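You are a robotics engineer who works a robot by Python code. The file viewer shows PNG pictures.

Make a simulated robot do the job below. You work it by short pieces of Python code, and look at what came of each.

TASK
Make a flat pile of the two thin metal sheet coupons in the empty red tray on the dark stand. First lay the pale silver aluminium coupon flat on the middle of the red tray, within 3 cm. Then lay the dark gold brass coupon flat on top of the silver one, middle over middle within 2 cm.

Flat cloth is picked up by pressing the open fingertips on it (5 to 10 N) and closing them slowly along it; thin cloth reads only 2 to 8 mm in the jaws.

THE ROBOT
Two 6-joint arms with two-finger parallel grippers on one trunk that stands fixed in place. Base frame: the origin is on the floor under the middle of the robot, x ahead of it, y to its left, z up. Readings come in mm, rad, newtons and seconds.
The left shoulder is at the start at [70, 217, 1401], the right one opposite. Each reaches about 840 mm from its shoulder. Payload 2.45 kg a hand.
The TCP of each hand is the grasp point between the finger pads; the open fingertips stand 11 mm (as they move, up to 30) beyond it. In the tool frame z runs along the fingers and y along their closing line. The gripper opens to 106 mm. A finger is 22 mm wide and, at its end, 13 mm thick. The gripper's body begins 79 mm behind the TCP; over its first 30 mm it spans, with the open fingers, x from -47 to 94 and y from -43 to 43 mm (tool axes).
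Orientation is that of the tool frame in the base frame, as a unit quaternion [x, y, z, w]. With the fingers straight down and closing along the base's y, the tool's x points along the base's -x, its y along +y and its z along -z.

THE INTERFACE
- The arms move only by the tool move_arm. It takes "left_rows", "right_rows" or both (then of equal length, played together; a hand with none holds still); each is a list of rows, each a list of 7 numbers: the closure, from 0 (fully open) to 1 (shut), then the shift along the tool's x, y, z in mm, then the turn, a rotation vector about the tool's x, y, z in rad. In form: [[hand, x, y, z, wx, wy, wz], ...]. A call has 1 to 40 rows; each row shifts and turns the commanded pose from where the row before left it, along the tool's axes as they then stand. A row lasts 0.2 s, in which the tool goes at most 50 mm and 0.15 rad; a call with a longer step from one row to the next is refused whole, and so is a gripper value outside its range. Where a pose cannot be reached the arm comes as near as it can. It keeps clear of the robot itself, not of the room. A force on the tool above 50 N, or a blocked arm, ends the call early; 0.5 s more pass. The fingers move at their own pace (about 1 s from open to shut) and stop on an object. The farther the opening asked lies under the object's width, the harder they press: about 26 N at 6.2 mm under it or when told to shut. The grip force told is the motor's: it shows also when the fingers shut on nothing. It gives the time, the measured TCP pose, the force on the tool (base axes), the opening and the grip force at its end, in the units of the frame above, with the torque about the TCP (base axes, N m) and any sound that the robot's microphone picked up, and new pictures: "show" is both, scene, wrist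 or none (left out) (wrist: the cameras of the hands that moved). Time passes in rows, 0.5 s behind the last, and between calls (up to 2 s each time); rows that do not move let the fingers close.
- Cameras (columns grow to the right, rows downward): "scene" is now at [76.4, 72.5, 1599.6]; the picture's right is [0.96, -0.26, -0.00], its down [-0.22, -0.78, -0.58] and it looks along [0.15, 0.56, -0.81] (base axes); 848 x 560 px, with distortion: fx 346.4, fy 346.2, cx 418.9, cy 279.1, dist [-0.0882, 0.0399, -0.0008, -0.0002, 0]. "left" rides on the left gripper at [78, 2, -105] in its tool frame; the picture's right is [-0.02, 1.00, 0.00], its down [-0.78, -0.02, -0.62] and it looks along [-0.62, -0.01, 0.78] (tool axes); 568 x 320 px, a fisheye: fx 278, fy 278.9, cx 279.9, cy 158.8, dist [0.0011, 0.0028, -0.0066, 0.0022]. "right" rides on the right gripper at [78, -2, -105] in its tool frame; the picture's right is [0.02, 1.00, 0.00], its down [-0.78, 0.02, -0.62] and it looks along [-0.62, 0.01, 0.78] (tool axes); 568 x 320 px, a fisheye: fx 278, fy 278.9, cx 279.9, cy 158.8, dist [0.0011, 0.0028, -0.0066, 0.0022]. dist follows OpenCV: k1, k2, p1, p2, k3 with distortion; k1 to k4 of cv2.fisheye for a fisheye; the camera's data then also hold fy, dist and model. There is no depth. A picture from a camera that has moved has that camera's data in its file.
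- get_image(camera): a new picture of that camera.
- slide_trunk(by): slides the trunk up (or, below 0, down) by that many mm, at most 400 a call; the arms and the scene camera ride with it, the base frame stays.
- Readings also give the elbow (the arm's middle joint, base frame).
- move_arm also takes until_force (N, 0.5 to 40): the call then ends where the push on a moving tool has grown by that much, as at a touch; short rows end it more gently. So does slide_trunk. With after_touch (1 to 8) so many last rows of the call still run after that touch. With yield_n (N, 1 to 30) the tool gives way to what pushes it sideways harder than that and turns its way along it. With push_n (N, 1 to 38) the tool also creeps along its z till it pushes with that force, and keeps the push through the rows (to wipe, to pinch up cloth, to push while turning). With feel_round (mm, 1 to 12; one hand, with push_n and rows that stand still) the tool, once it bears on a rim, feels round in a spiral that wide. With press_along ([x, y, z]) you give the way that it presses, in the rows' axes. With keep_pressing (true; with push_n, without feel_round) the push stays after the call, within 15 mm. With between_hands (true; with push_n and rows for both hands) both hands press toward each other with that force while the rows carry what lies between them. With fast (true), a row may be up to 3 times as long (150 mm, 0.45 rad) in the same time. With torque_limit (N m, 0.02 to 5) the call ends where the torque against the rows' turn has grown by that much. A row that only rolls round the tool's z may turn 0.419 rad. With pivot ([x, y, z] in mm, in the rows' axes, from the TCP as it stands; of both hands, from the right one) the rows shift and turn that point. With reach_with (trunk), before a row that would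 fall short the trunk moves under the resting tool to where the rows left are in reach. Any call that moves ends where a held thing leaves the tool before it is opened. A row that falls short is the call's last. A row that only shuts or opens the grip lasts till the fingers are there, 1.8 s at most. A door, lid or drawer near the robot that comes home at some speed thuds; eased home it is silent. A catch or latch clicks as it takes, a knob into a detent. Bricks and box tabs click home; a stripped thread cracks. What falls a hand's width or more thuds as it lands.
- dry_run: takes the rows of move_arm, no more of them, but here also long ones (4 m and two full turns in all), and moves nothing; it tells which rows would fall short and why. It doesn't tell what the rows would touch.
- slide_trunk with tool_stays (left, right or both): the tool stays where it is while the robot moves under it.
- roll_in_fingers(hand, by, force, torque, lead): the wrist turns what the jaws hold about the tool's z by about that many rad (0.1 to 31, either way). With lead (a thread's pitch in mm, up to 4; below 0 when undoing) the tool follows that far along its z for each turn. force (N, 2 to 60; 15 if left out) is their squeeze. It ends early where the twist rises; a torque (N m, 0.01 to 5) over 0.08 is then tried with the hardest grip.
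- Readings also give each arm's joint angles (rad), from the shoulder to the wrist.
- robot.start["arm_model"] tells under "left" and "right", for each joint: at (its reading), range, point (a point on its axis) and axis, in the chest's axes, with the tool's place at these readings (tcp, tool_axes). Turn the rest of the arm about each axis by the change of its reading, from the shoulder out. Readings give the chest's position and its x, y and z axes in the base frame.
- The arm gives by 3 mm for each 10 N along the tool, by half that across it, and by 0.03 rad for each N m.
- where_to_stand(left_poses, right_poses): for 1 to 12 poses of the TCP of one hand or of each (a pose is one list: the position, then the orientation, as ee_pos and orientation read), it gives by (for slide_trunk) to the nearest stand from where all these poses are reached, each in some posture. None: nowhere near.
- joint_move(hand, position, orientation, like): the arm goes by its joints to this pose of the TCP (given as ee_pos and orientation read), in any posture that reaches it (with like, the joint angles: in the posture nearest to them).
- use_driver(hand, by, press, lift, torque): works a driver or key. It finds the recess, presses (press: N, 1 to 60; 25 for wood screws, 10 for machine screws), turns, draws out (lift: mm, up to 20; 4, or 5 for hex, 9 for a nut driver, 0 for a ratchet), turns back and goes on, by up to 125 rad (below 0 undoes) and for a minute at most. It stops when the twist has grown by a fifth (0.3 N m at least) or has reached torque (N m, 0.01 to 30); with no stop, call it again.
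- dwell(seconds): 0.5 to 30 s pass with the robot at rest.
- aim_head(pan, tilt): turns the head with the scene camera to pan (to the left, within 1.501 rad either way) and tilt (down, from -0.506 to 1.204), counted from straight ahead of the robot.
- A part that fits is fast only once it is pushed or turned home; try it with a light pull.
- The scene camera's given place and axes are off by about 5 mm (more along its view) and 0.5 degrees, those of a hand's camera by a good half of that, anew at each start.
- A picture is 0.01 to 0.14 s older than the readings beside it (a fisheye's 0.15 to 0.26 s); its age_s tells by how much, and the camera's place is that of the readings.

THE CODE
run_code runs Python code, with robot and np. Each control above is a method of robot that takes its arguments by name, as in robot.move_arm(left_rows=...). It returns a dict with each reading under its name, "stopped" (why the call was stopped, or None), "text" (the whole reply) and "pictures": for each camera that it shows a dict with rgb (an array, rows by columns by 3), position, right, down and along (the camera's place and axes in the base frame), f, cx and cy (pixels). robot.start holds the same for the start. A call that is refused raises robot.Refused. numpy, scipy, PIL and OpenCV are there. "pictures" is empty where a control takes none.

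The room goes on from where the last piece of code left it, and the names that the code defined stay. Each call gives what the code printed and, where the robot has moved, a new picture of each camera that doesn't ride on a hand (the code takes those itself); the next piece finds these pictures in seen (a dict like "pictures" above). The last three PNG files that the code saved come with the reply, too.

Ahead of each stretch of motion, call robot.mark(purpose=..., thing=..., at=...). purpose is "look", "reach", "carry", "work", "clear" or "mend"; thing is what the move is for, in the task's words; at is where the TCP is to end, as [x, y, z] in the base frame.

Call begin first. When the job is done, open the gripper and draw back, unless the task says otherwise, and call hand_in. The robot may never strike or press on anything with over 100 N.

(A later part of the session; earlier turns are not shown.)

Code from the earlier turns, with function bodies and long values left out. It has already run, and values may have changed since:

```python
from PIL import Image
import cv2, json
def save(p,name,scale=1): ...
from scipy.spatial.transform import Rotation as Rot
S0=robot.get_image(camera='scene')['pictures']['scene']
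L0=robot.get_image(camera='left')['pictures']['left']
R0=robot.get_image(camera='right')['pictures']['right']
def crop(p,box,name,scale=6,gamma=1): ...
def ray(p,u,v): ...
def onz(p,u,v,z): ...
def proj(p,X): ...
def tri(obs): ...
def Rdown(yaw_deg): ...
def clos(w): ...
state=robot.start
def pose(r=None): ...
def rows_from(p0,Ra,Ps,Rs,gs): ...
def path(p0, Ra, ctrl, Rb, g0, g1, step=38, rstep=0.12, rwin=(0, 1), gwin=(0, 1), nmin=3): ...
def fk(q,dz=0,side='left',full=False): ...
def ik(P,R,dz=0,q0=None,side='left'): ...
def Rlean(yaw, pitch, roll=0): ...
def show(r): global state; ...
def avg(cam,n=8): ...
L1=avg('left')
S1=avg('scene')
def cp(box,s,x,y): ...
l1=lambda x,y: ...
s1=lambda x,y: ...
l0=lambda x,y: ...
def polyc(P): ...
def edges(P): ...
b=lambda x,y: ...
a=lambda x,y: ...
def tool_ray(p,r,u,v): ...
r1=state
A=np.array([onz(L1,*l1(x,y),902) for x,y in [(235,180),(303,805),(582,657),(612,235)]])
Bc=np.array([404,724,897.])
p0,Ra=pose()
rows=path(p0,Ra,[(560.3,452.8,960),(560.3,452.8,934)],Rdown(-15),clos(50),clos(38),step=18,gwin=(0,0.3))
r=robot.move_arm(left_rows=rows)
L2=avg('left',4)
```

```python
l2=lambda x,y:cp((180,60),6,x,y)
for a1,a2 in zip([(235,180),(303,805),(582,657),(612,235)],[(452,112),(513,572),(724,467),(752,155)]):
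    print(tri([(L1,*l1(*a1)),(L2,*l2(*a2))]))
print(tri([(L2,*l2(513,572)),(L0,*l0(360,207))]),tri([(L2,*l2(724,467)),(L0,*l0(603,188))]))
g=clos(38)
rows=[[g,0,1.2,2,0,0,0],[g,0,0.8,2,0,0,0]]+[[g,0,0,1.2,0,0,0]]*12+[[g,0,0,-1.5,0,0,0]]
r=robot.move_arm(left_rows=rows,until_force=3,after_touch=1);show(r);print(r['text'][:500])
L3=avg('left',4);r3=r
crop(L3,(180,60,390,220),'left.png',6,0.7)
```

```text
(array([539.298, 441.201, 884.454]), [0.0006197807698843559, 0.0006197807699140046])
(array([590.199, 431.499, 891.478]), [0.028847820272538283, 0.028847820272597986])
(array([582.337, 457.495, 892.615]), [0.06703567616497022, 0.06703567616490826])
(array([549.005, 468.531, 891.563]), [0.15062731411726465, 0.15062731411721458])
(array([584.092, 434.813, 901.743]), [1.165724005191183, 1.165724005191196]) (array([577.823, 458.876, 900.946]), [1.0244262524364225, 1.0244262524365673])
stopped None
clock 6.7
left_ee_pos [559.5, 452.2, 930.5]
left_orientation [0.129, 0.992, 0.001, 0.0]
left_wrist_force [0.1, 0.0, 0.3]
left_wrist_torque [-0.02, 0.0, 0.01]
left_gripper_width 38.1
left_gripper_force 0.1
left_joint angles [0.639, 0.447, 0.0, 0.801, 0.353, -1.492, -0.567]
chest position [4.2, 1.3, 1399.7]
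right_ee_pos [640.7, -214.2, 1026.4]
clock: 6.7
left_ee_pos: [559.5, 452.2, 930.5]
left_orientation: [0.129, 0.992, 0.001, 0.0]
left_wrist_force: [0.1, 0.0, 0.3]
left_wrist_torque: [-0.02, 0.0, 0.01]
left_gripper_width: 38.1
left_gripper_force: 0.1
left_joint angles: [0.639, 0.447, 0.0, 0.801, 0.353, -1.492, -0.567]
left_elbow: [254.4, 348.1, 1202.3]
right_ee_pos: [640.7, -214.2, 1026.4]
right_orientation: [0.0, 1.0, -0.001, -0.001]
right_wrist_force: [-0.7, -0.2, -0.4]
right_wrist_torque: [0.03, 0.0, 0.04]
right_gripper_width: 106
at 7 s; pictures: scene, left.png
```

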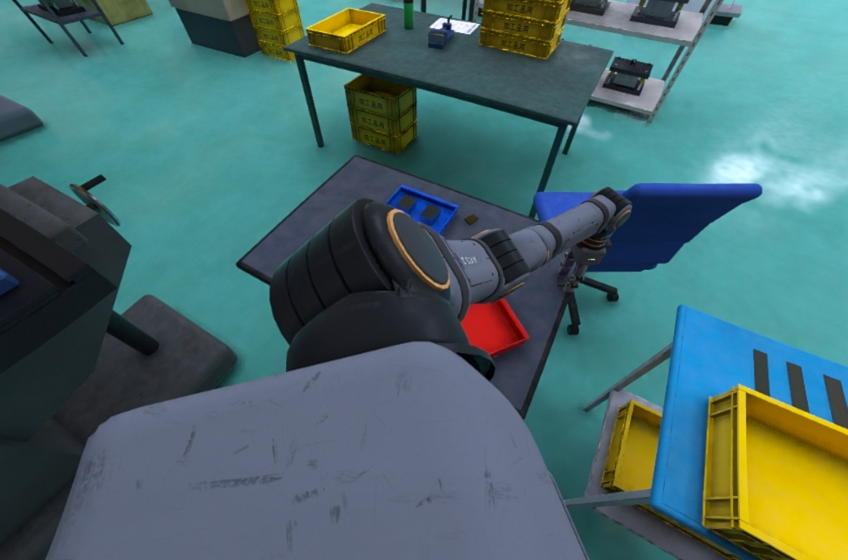

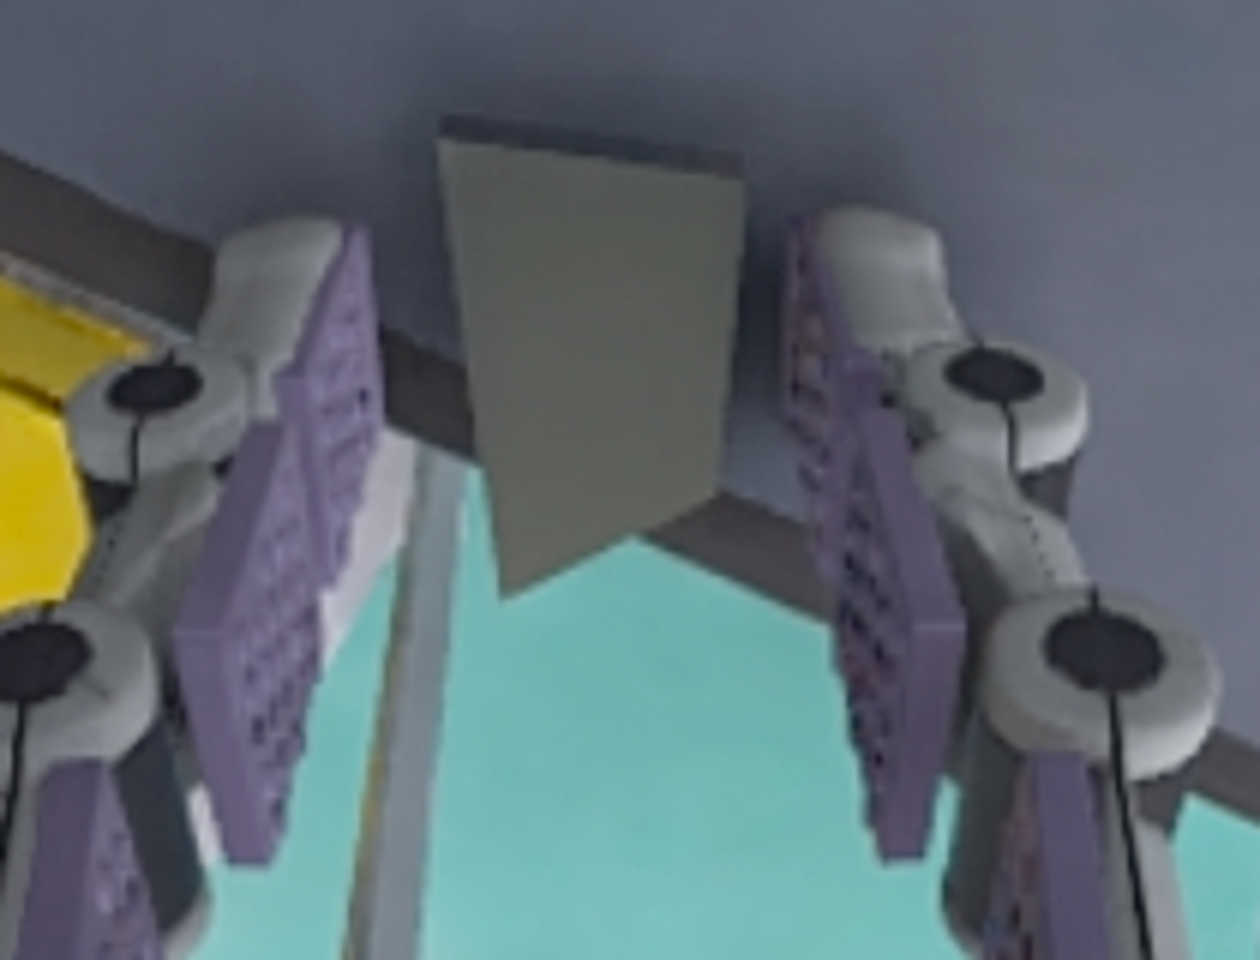

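```python
print(r['text']); print([k for k in r.keys()])
S3=avg('scene');crop(S3,(540,240,610,300),'a.png',16,0.6)
```

```text
clock: 6.7
left_ee_pos: [559.5, 452.2, 930.5]
left_orientation: [0.129, 0.992, 0.001, 0.0]
left_wrist_force: [0.1, 0.0, 0.3]
left_wrist_torque: [-0.02, 0.0, 0.01]
left_gripper_width: 38.1
left_gripper_force: 0.1
left_joint angles: [0.639, 0.447, 0.0, 0.801, 0.353, -1.492, -0.567]
left_elbow: [254.4, 348.1, 1202.3]
right_ee_pos: [640.7, -214.2, 1026.4]
right_orientation: [0.0, 1.0, -0.001, -0.001]
right_wrist_force: [-0.7, -0.2, -0.4]
right_wrist_torque: [0.03, 0.0, 0.04]
right_gripper_width: 106.0
right_gripper_force: 0.1
right_joint angles: [0.853, 0.0, 0.0, 0.864, 0.0, -1.717, 0.0]
right_elbow: [313.3, -214.7, 1228.9]
left joints allow a turn about the tool's z of: [2.443, -3.491]
a touch in row 5; it went on from row 15
trunk travel left (down, up): [-873.0, 67.0]
chest position: [4.2, 1.3, 1399.7]
chest axes: [[1.0, 0.0, -0.0038], [0.0, 1.0, -0.0008], [0.0038, 0.0008, 1.0]]
head pan, tilt: [1.304, 0.946]
['stopped', 'text', 'clock', 'left_ee_pos', 'left_orientation', 'left_wrist_force', 'left_wrist_torque', 'left_gripper_width', 'left_gripper_force', 'left_joint angles', 'left_elbow', 'right_ee_pos', 'right_orientation', 'right_wrist_force', 'right_wrist_torque', 'right_gripper_width', 'right_gripper_force', 'right_joint angles', 'right_elbow', "left joints allow a turn about the tool's z of", 'a touch in row 5; it went on from row 15', 'trunk travel left (down, up)', 'chest position', 'chest axes', 'head pan, tilt', 'pictures']
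at 7 s; pictures: a.png
```

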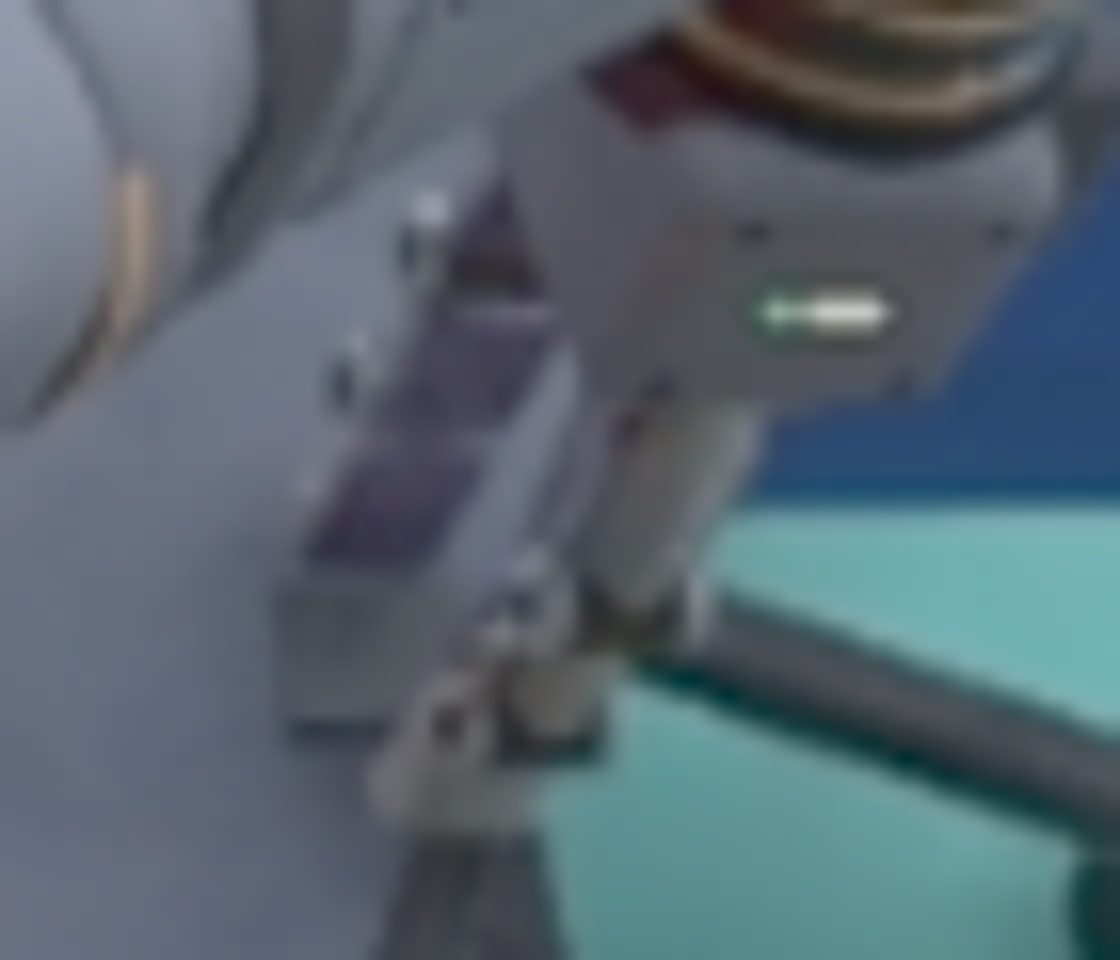

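```python
def show(r):
    global state
    state=r
    for l in r['text'].split('\n'):
        if l.startswith(('right_o','right_w','right_g','right_j','right_el','chest axes','head pan','left joints allow','left_elbow')): continue
        print(l)
    print('stopped',r['stopped'])
rows=[[clos(w),0,0,0,0,0,0] for w in (31,25,20,16,16)]
r=robot.move_arm(left_rows=rows);show(r)
L4=avg('left',4);r4=r
crop(L4,(180,60,390,220),'left.png',6,0.7)
```

```text
clock: 9.3
left_ee_pos: [559.1, 452.0, 930.2]
left_orientation: [0.129, 0.992, -0.001, 0.003]
left_wrist_force: [0.8, 0.2, 2.8]
left_mean force: [0.08, -0.07, 0.29]
left_wrist_torque: [0.01, 0.0, -0.02]
left_gripper_width: 25.6
left_gripper_force: 25.4
left_joint angles: [0.634, 0.449, 0.0, 0.805, 0.363, -1.491, -0.569]
right_ee_pos: [640.7, -214.4, 1026.3]
right_mean force: [-0.02, -0.07, 0.06]
trunk travel left (down, up): [-873.0, 67.0]
chest position: [4.2, 1.1, 1399.7]
stopped None
at 9 s; pictures: scene, left.png
```

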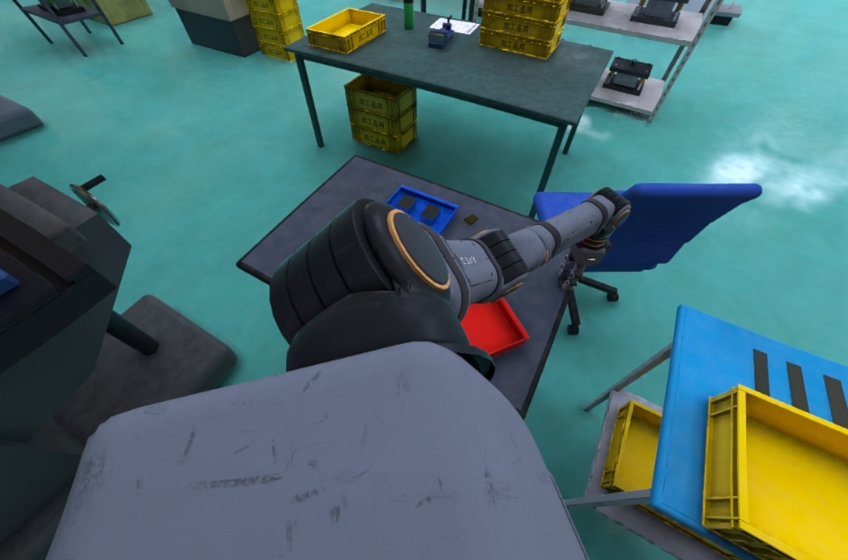

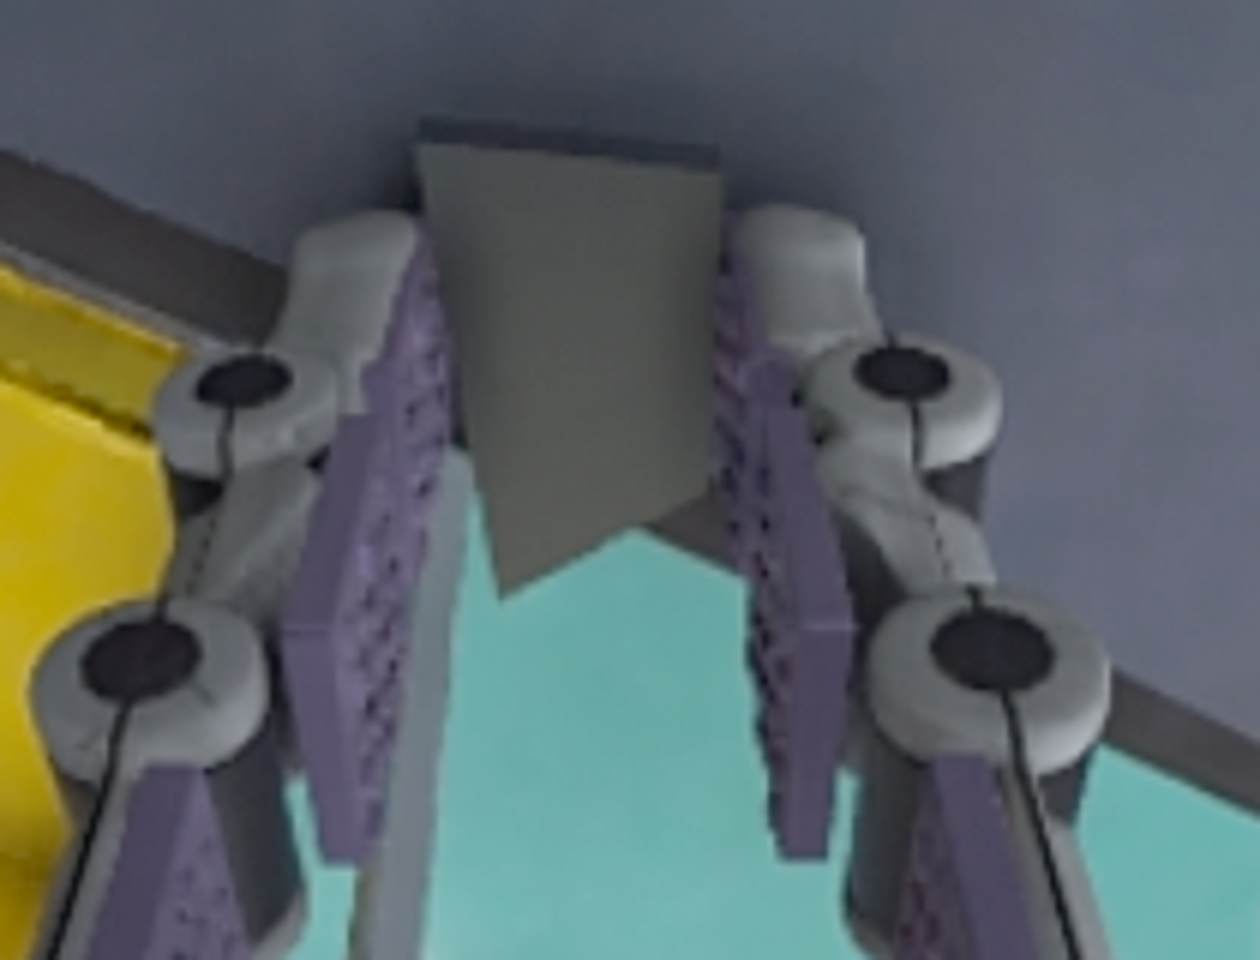

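```python
robot.mark(purpose='carry',thing='silver aluminium coupon',at=[312,408,933])
r=robot.slide_trunk(by=64);show(r)
L5=avg('left',4);r5=r;S5=avg('scene')
crop(L5,(180,60,390,220),'left.png',6,0.7)
crop(S5,(430,275,545,380),'b.png',10,0.8)
```

```text
clock: 10.7
left_ee_pos: [559.9, 452.9, 994.3]
left_orientation: [0.129, 0.992, -0.001, 0.003]
left_wrist_force: [0.8, 0.6, -0.4]
left_wrist_torque: [0.0, 0.05, 0.02]
left_gripper_width: 25.6
left_gripper_force: 25.9
left_joint angles: [0.632, 0.45, 0.0, 0.806, 0.365, -1.491, -0.569]
right_ee_pos: [641.7, -214.6, 1089.0]
trunk travel left (down, up): [-937.0, 3.0]
chest position: [7.3, 0.9, 1464.5]
stopped None
at 11 s; pictures: scene, left.png, b.png
```

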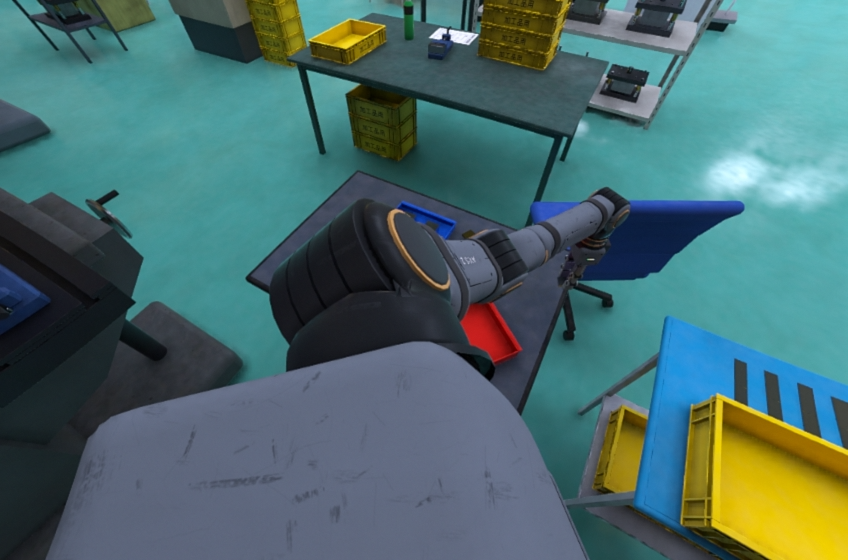

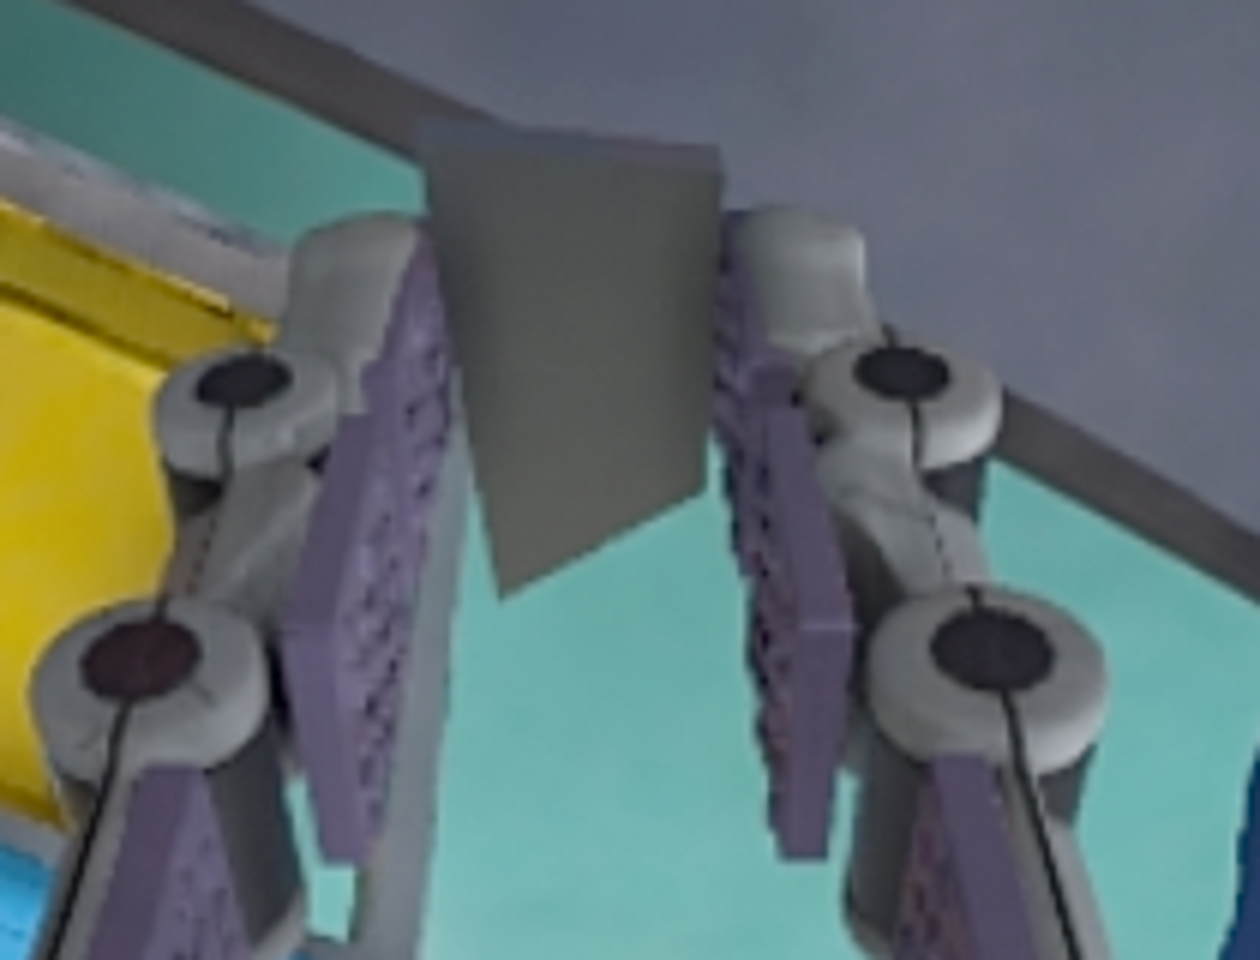

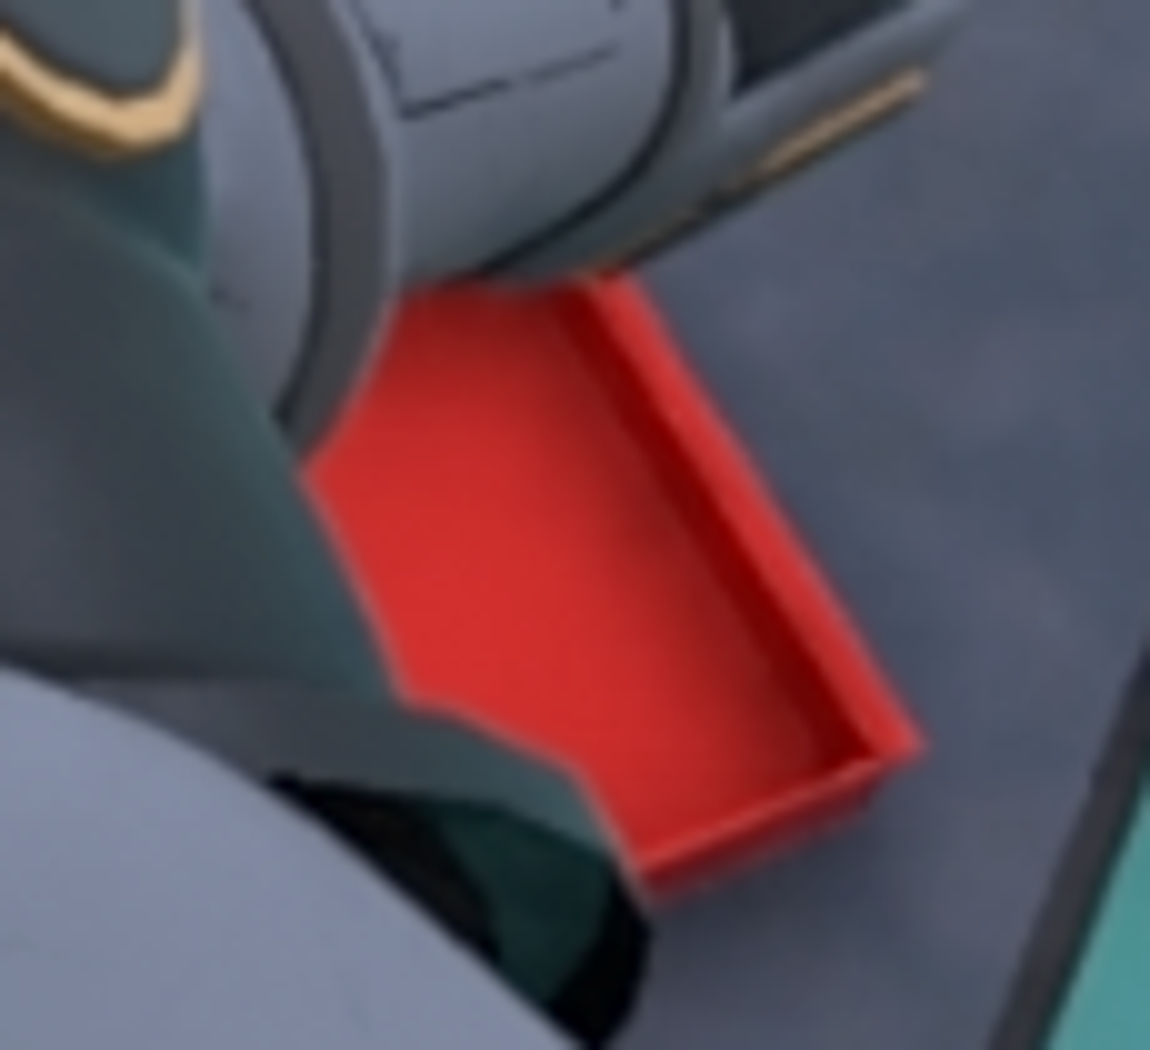

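```python
b5=lambda x,y:cp((430,275),10,x,y)
print(tri([(S1,*b(900,630)),(S5,*b5(928,745))]))
for yaw in (7,25,45,60):
    for pit in (0,6):
        out=[]
        for z in (905,950,964):
            R=Rlean(yaw,pit);P=np.array([306,406,z])-R.apply([0,0,29]);q,e=ik(P,R,64);out.append((round(e,1),q.round(2)))
        print(yaw,pit,out)
p0,Ra=pose()
rows=path(p0,Ra,[(400,415,1002),(330,407,1000),(308,406,982)],Rdown(25),clos(16),clos(16),step=30)
print(len(rows),robot.dry_run(left_rows=rows)['text'])
def sim(rows,dz):
    p,R=pose();q=np.array(state['left_joint angles'])
    for w in rows:
        p=p+R.apply(w[1:4]);R=R*Rot.from_rotvec(w[4:]);q,e=ik(p,R,dz,q)
        print(p.round(),round(e,1),q.round(2),fk(q,dz,full=True)[2][3].round())
sim(rows,64)
```

```text
(array([409.632, 345.221, 883.538]), [0.32280548701721795, 0.3228054870173528])
7 0 [(np.float64(0.0), array([-0.46,  0.82,  0.  ,  1.78,  0.76, -1.26,  0.28])), (np.float64(0.0), array([-0.56,  1.07,  0.  ,  1.92,  0.92, -1.2 ,  0.45])), (np.float64(0.0), array([-0.61,  1.19,  0.  ,  1.96,  0.99, -1.14,  0.52]))]
7 6 [(np.float64(0.0), array([-0.57,  0.89,  0.  ,  1.84,  0.74, -1.08,  0.37])), (np.float64(0.0), array([-0.73,  1.25,  0.  ,  1.98,  0.9 , -0.94,  0.62])), (np.float64(1.5), array([-0.88,  1.57,  0.  ,  2.02,  0.98, -0.73,  0.85]))]
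25 0 [(np.float64(0.0), array([-0.46,  0.82,  0.  ,  1.78,  0.76, -1.26,  0.6 ])), (np.float64(0.0), array([-0.56,  1.07,  0.  ,  1.92,  0.92, -1.2 ,  0.76])), (np.float64(0.0), array([-0.61,  1.19,  0.  ,  1.96,  0.99, -1.14,  0.83]))]
25 6 [(np.float64(0.0), array([-0.56,  0.85,  0.  ,  1.85,  0.68, -1.13,  0.69])), (np.float64(0.0), array([-0.69,  1.18,  0.  ,  1.99,  0.84, -1.03,  0.92])), (np.float64(0.0), array([-0.78,  1.4 ,  0.  ,  2.03,  0.91, -0.9 ,  1.07]))]
45 0 [(np.float64(0.0), array([-0.46,  0.82,  0.  ,  1.78,  0.76, -1.26,  0.95])), (np.float64(0.0), array([-0.56,  1.07,  0.  ,  1.92,  0.92, -1.2 ,  1.11])), (np.float64(0.0), array([-0.61,  1.19,  0.  ,  1.96,  0.99, -1.14,  1.18]))]
45 6 [(np.float64(0.0), array([-0.53,  0.81,  0.  ,  1.86,  0.63, -1.19,  1.03])), (np.float64(0.0), array([-0.64,  1.09,  0.  ,  1.99,  0.78, -1.13,  1.24])), (np.float64(0.0), array([-0.69,  1.24,  0.  ,  2.03,  0.85, -1.06,  1.34]))]
60 0 [(np.float64(0.0), array([-0.46,  0.82,  0.  ,  1.78,  0.76, -1.26,  1.21])), (np.float64(0.0), array([-0.56,  1.07,  0.  ,  1.92,  0.92, -1.2 ,  1.37])), (np.float64(0.0), array([-0.61,  1.19,  0.  ,  1.96,  1.  , -1.14,  1.44]))]
60 6 [(np.float64(0.0), array([-0.5 ,  0.78,  0.  ,  1.85,  0.59, -1.24,  1.28])), (np.float64(0.0), array([-0.6 ,  1.04,  0.  ,  1.99,  0.75, -1.21,  1.47])), (np.float64(0.0), array([-0.64,  1.16,  0.  ,  2.03,  0.81, -1.16,  1.55]))]
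12 every row is in reach
[554. 452. 995.] 0.0 [ 0.63  0.45  0.    0.81  0.36 -1.48 -0.55] [ 252.  346. 1266.]
[539. 448. 995.] 0.0 [ 0.54  0.47  0.    0.94  0.4  -1.53 -0.47] [ 232.  351. 1252.]
[515. 443. 996.] 0.0 [ 0.41  0.5   0.    1.11  0.46 -1.57 -0.35] [ 202.  361. 1239.]
[488. 436. 997.] 0.0 [ 0.29  0.55  0.    1.27  0.53 -1.6  -0.21] [ 170.  373. 1230.]
[461. 431. 998.] 0.0 [ 0.16  0.6   0.    1.41  0.6  -1.6  -0.07] [ 140.  386. 1228.]
[433. 425. 998.] 0.0 [ 0.05  0.66  0.    1.54  0.66 -1.59  0.07] [ 110.  400. 1233.]
[406. 420. 998.] 0.0 [-0.08  0.74  0.    1.65  0.74 -1.55  0.22] [  83.  417. 1243.]
[379. 415. 998.] 0.0 [-0.2   0.82  0.    1.75  0.81 -1.49  0.37] [  59.  435. 1261.]
[351. 411. 995.] 0.0 [-0.34  0.93  0.    1.83  0.87 -1.4   0.53] [  39.  455. 1287.]
[327. 408. 991.] 0.0 [-0.46  1.02  0.    1.89  0.92 -1.29  0.67] [  28.  471. 1314.]
[313. 406. 985.] 0.0 [-0.53  1.07  0.    1.92  0.93 -1.23  0.74] [  24.  479. 1328.]
[308. 406. 982.] 0.0 [-0.56  1.08  0.    1.92  0.93 -1.21  0.77] [  22.  480. 1331.]
at 11 s; pictures: scene
```

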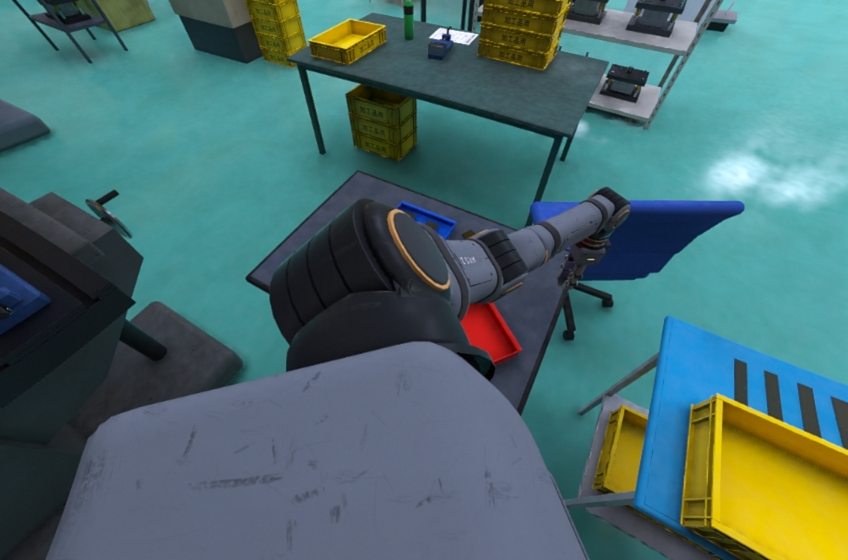

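```python
r=robot.move_arm(left_rows=rows);show(r)
L6=avg('left',6);r6=r;S6=avg('scene')
save(L6,'left.png',3)
crop(S6,(400,190,600,390),'b.png',6,0.8)
```

```text
clock: 14.2
left_ee_pos: [305.2, 407.5, 982.1]
left_orientation: [-0.214, 0.977, 0.002, -0.002]
left_wrist_force: [-0.7, 0.4, 0.3]
left_wrist_torque: [-0.01, -0.02, -0.01]
left_gripper_width: 25.6
left_gripper_force: 25.1
left_joint angles: [-0.602, 1.154, 0.0, 1.941, 0.967, -1.154, 0.805]
right_ee_pos: [641.6, -214.9, 1088.9]
trunk travel left (down, up): [-937.0, 3.0]
chest position: [5.0, 1.4, 1465.2]
stopped None
at 14 s; pictures: scene, left.png, b.png
```

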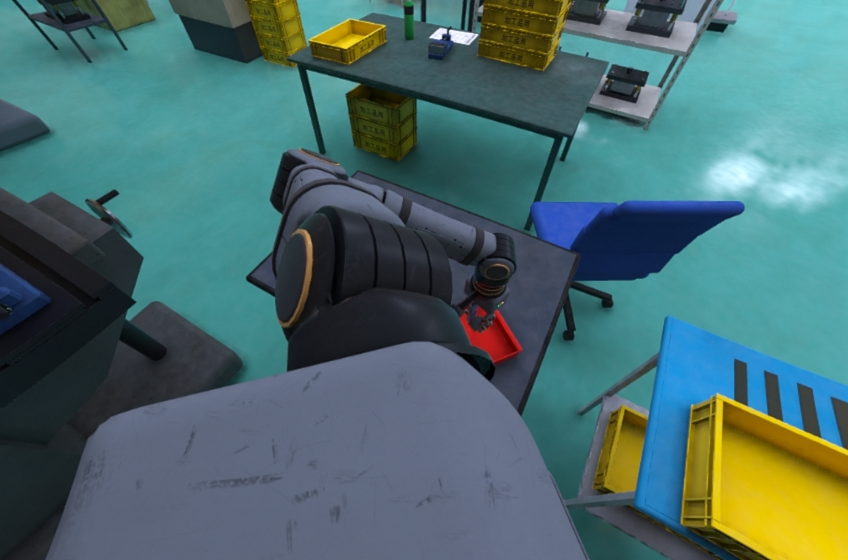

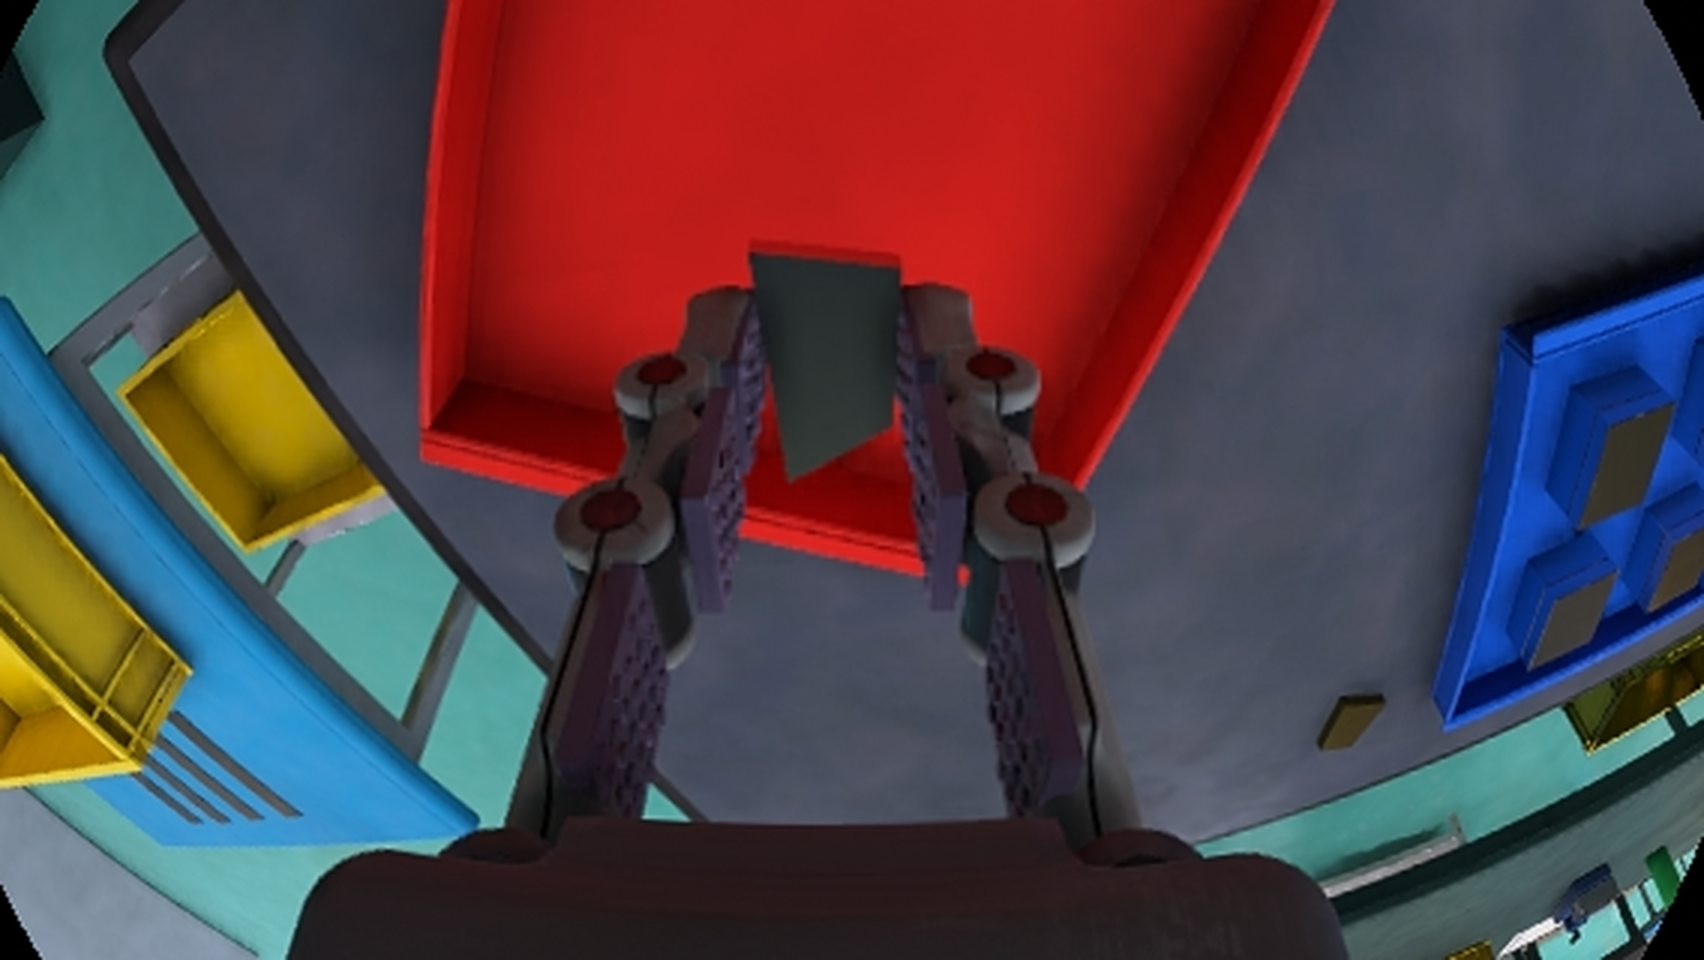

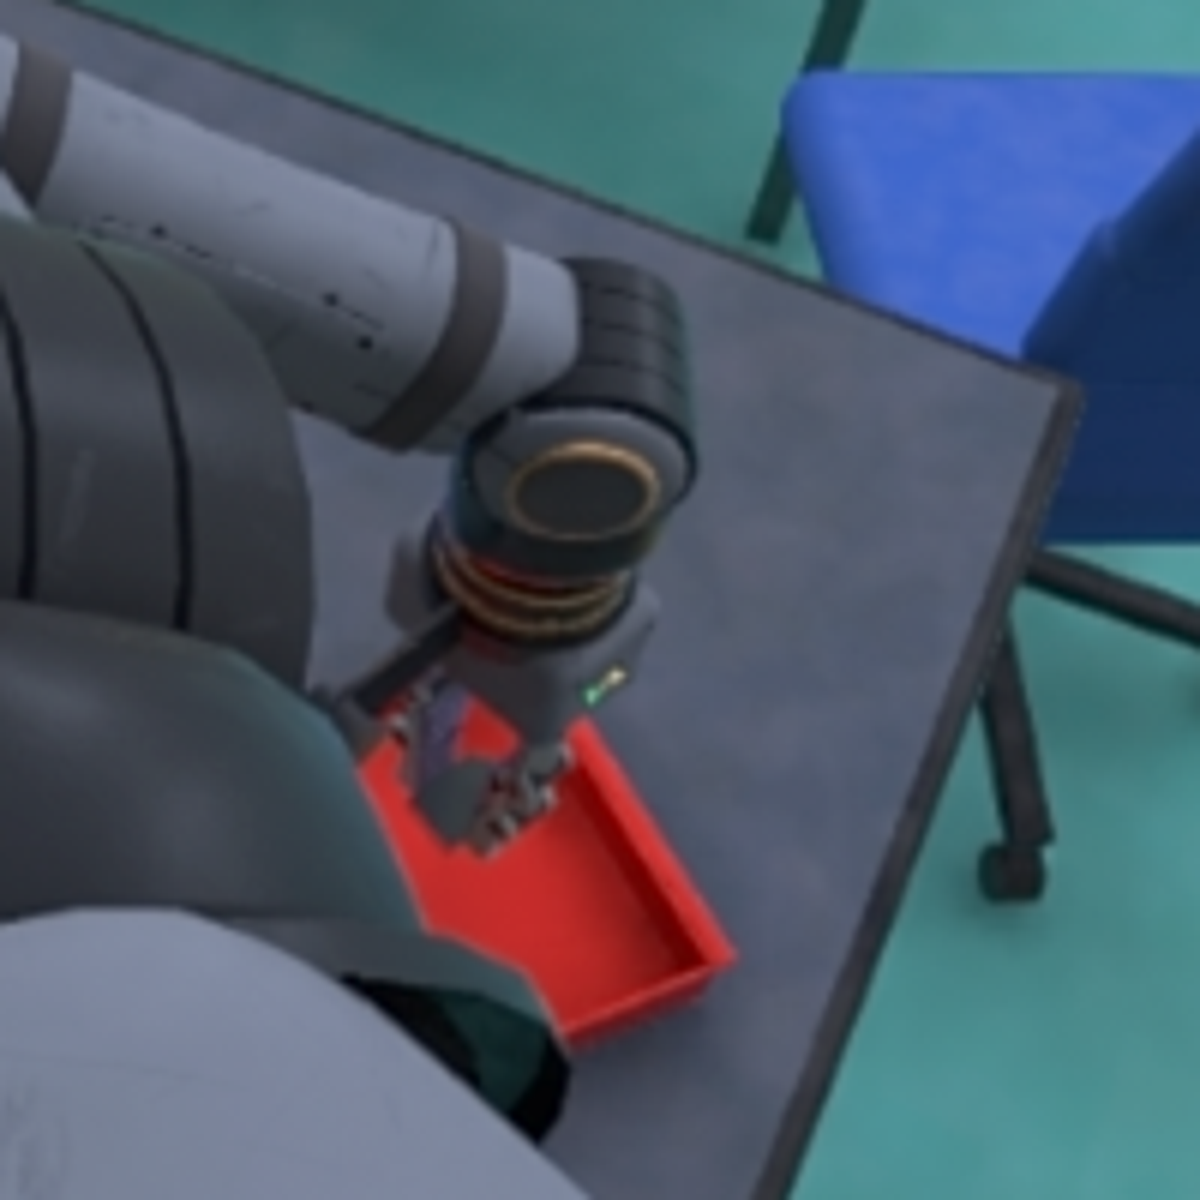

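```python
def top(p,z,x0,x1,y0,y1,name,s=3,gamma=0.7,grid=50,marks=()):
    xs=np.arange(x0,x1,1/s);ys=np.arange(y1,y0,-1/s)
    X,Y=np.meshgrid(xs,ys);P=np.stack([X.ravel(),Y.ravel(),np.full(X.size,z)],1)
    uv=proj(p,P).astype(np.float32)
    uv[((P-p['position'])@p['along'])<=1]=-10
    im=cv2.remap((255*(p['rgb']/255.)**gamma).astype(np.uint8),uv[:,0].reshape(X.shape),uv[:,1].reshape(X.shape),cv2.INTER_CUBIC)
    for x in range(int(np.ceil(x0/grid)*grid),x1,grid):
        cv2.line(im,(int((x-x0)*s),0),(int((x-x0)*s),im.shape[0]),(255,255,255),1);cv2.putText(im,str(x),(int((x-x0)*s)+2,14),0,.5,(255,255,0),1)
    for y in range(int(np.ceil(y0/grid)*grid),y1,grid):
        cv2.line(im,(0,int((y1-y)*s)),(im.shape[1],int((y1-y)*s)),(255,255,255),1);cv2.putText(im,str(y),(2,int((y1-y)*s)-2),0,.5,(255,255,0),1)
    for m in marks: cv2.circle(im,(int((m[0]-x0)*s),int((y1-m[1])*s)),4,(0,255,0),-1)
    Image.fromarray(im).save(name)
l6=lambda x,y:cp((0,0),3,x,y)
print('rim corner',tri([(L6,*l6(421,460)),(S5,*b5(928,745))]))
print('stand corner',tri([(L6,*l6(128,62)),(S0,520,409)]))
print('floor',[onz(L6,*l6(x,y),903).round(1) for x,y in [(465,378),(503,0),(1245,0),(1075,395),(620,412),(900,480)]])
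print('rim',[onz(L6,*l6(x,y),935).round(1) for x,y in [(421,460),(430,430),(447,0),(1335,0),(1088,483),(965,586)]])
top(L6,903,150,500,250,800,'left.png',2)
top(L6,935,150,500,250,950,'a.png',2)
top(S1,935,150,500,250,600,'b.png',2)
```

```text
rim corner (array([386.979, 327.192, 931.835]), [2.051315372767867, 2.051315372767838])
stand corner (array([315.677, 198.846, 899.658]), [0.6920157826831896, 0.692015782683224])
floor [array([377.1, 327.1, 903. ]), array([274.7, 314.7, 903. ]), array([205.8, 465.9, 903. ]), array([316.6, 483.7, 903. ]), array([371. , 372.3, 903. ]), array([361.9, 452.7, 903. ])]
rim [array([381.6, 327.4, 935. ]), array([371. , 328.9, 935. ]), array([270.5, 314.4, 935. ]), array([199. , 467.5, 935. ]), array([322.4, 482.6, 935. ]), array([365.2, 471.5, 935. ])]
at 14 s; pictures: left.png, a.png, b.png
```

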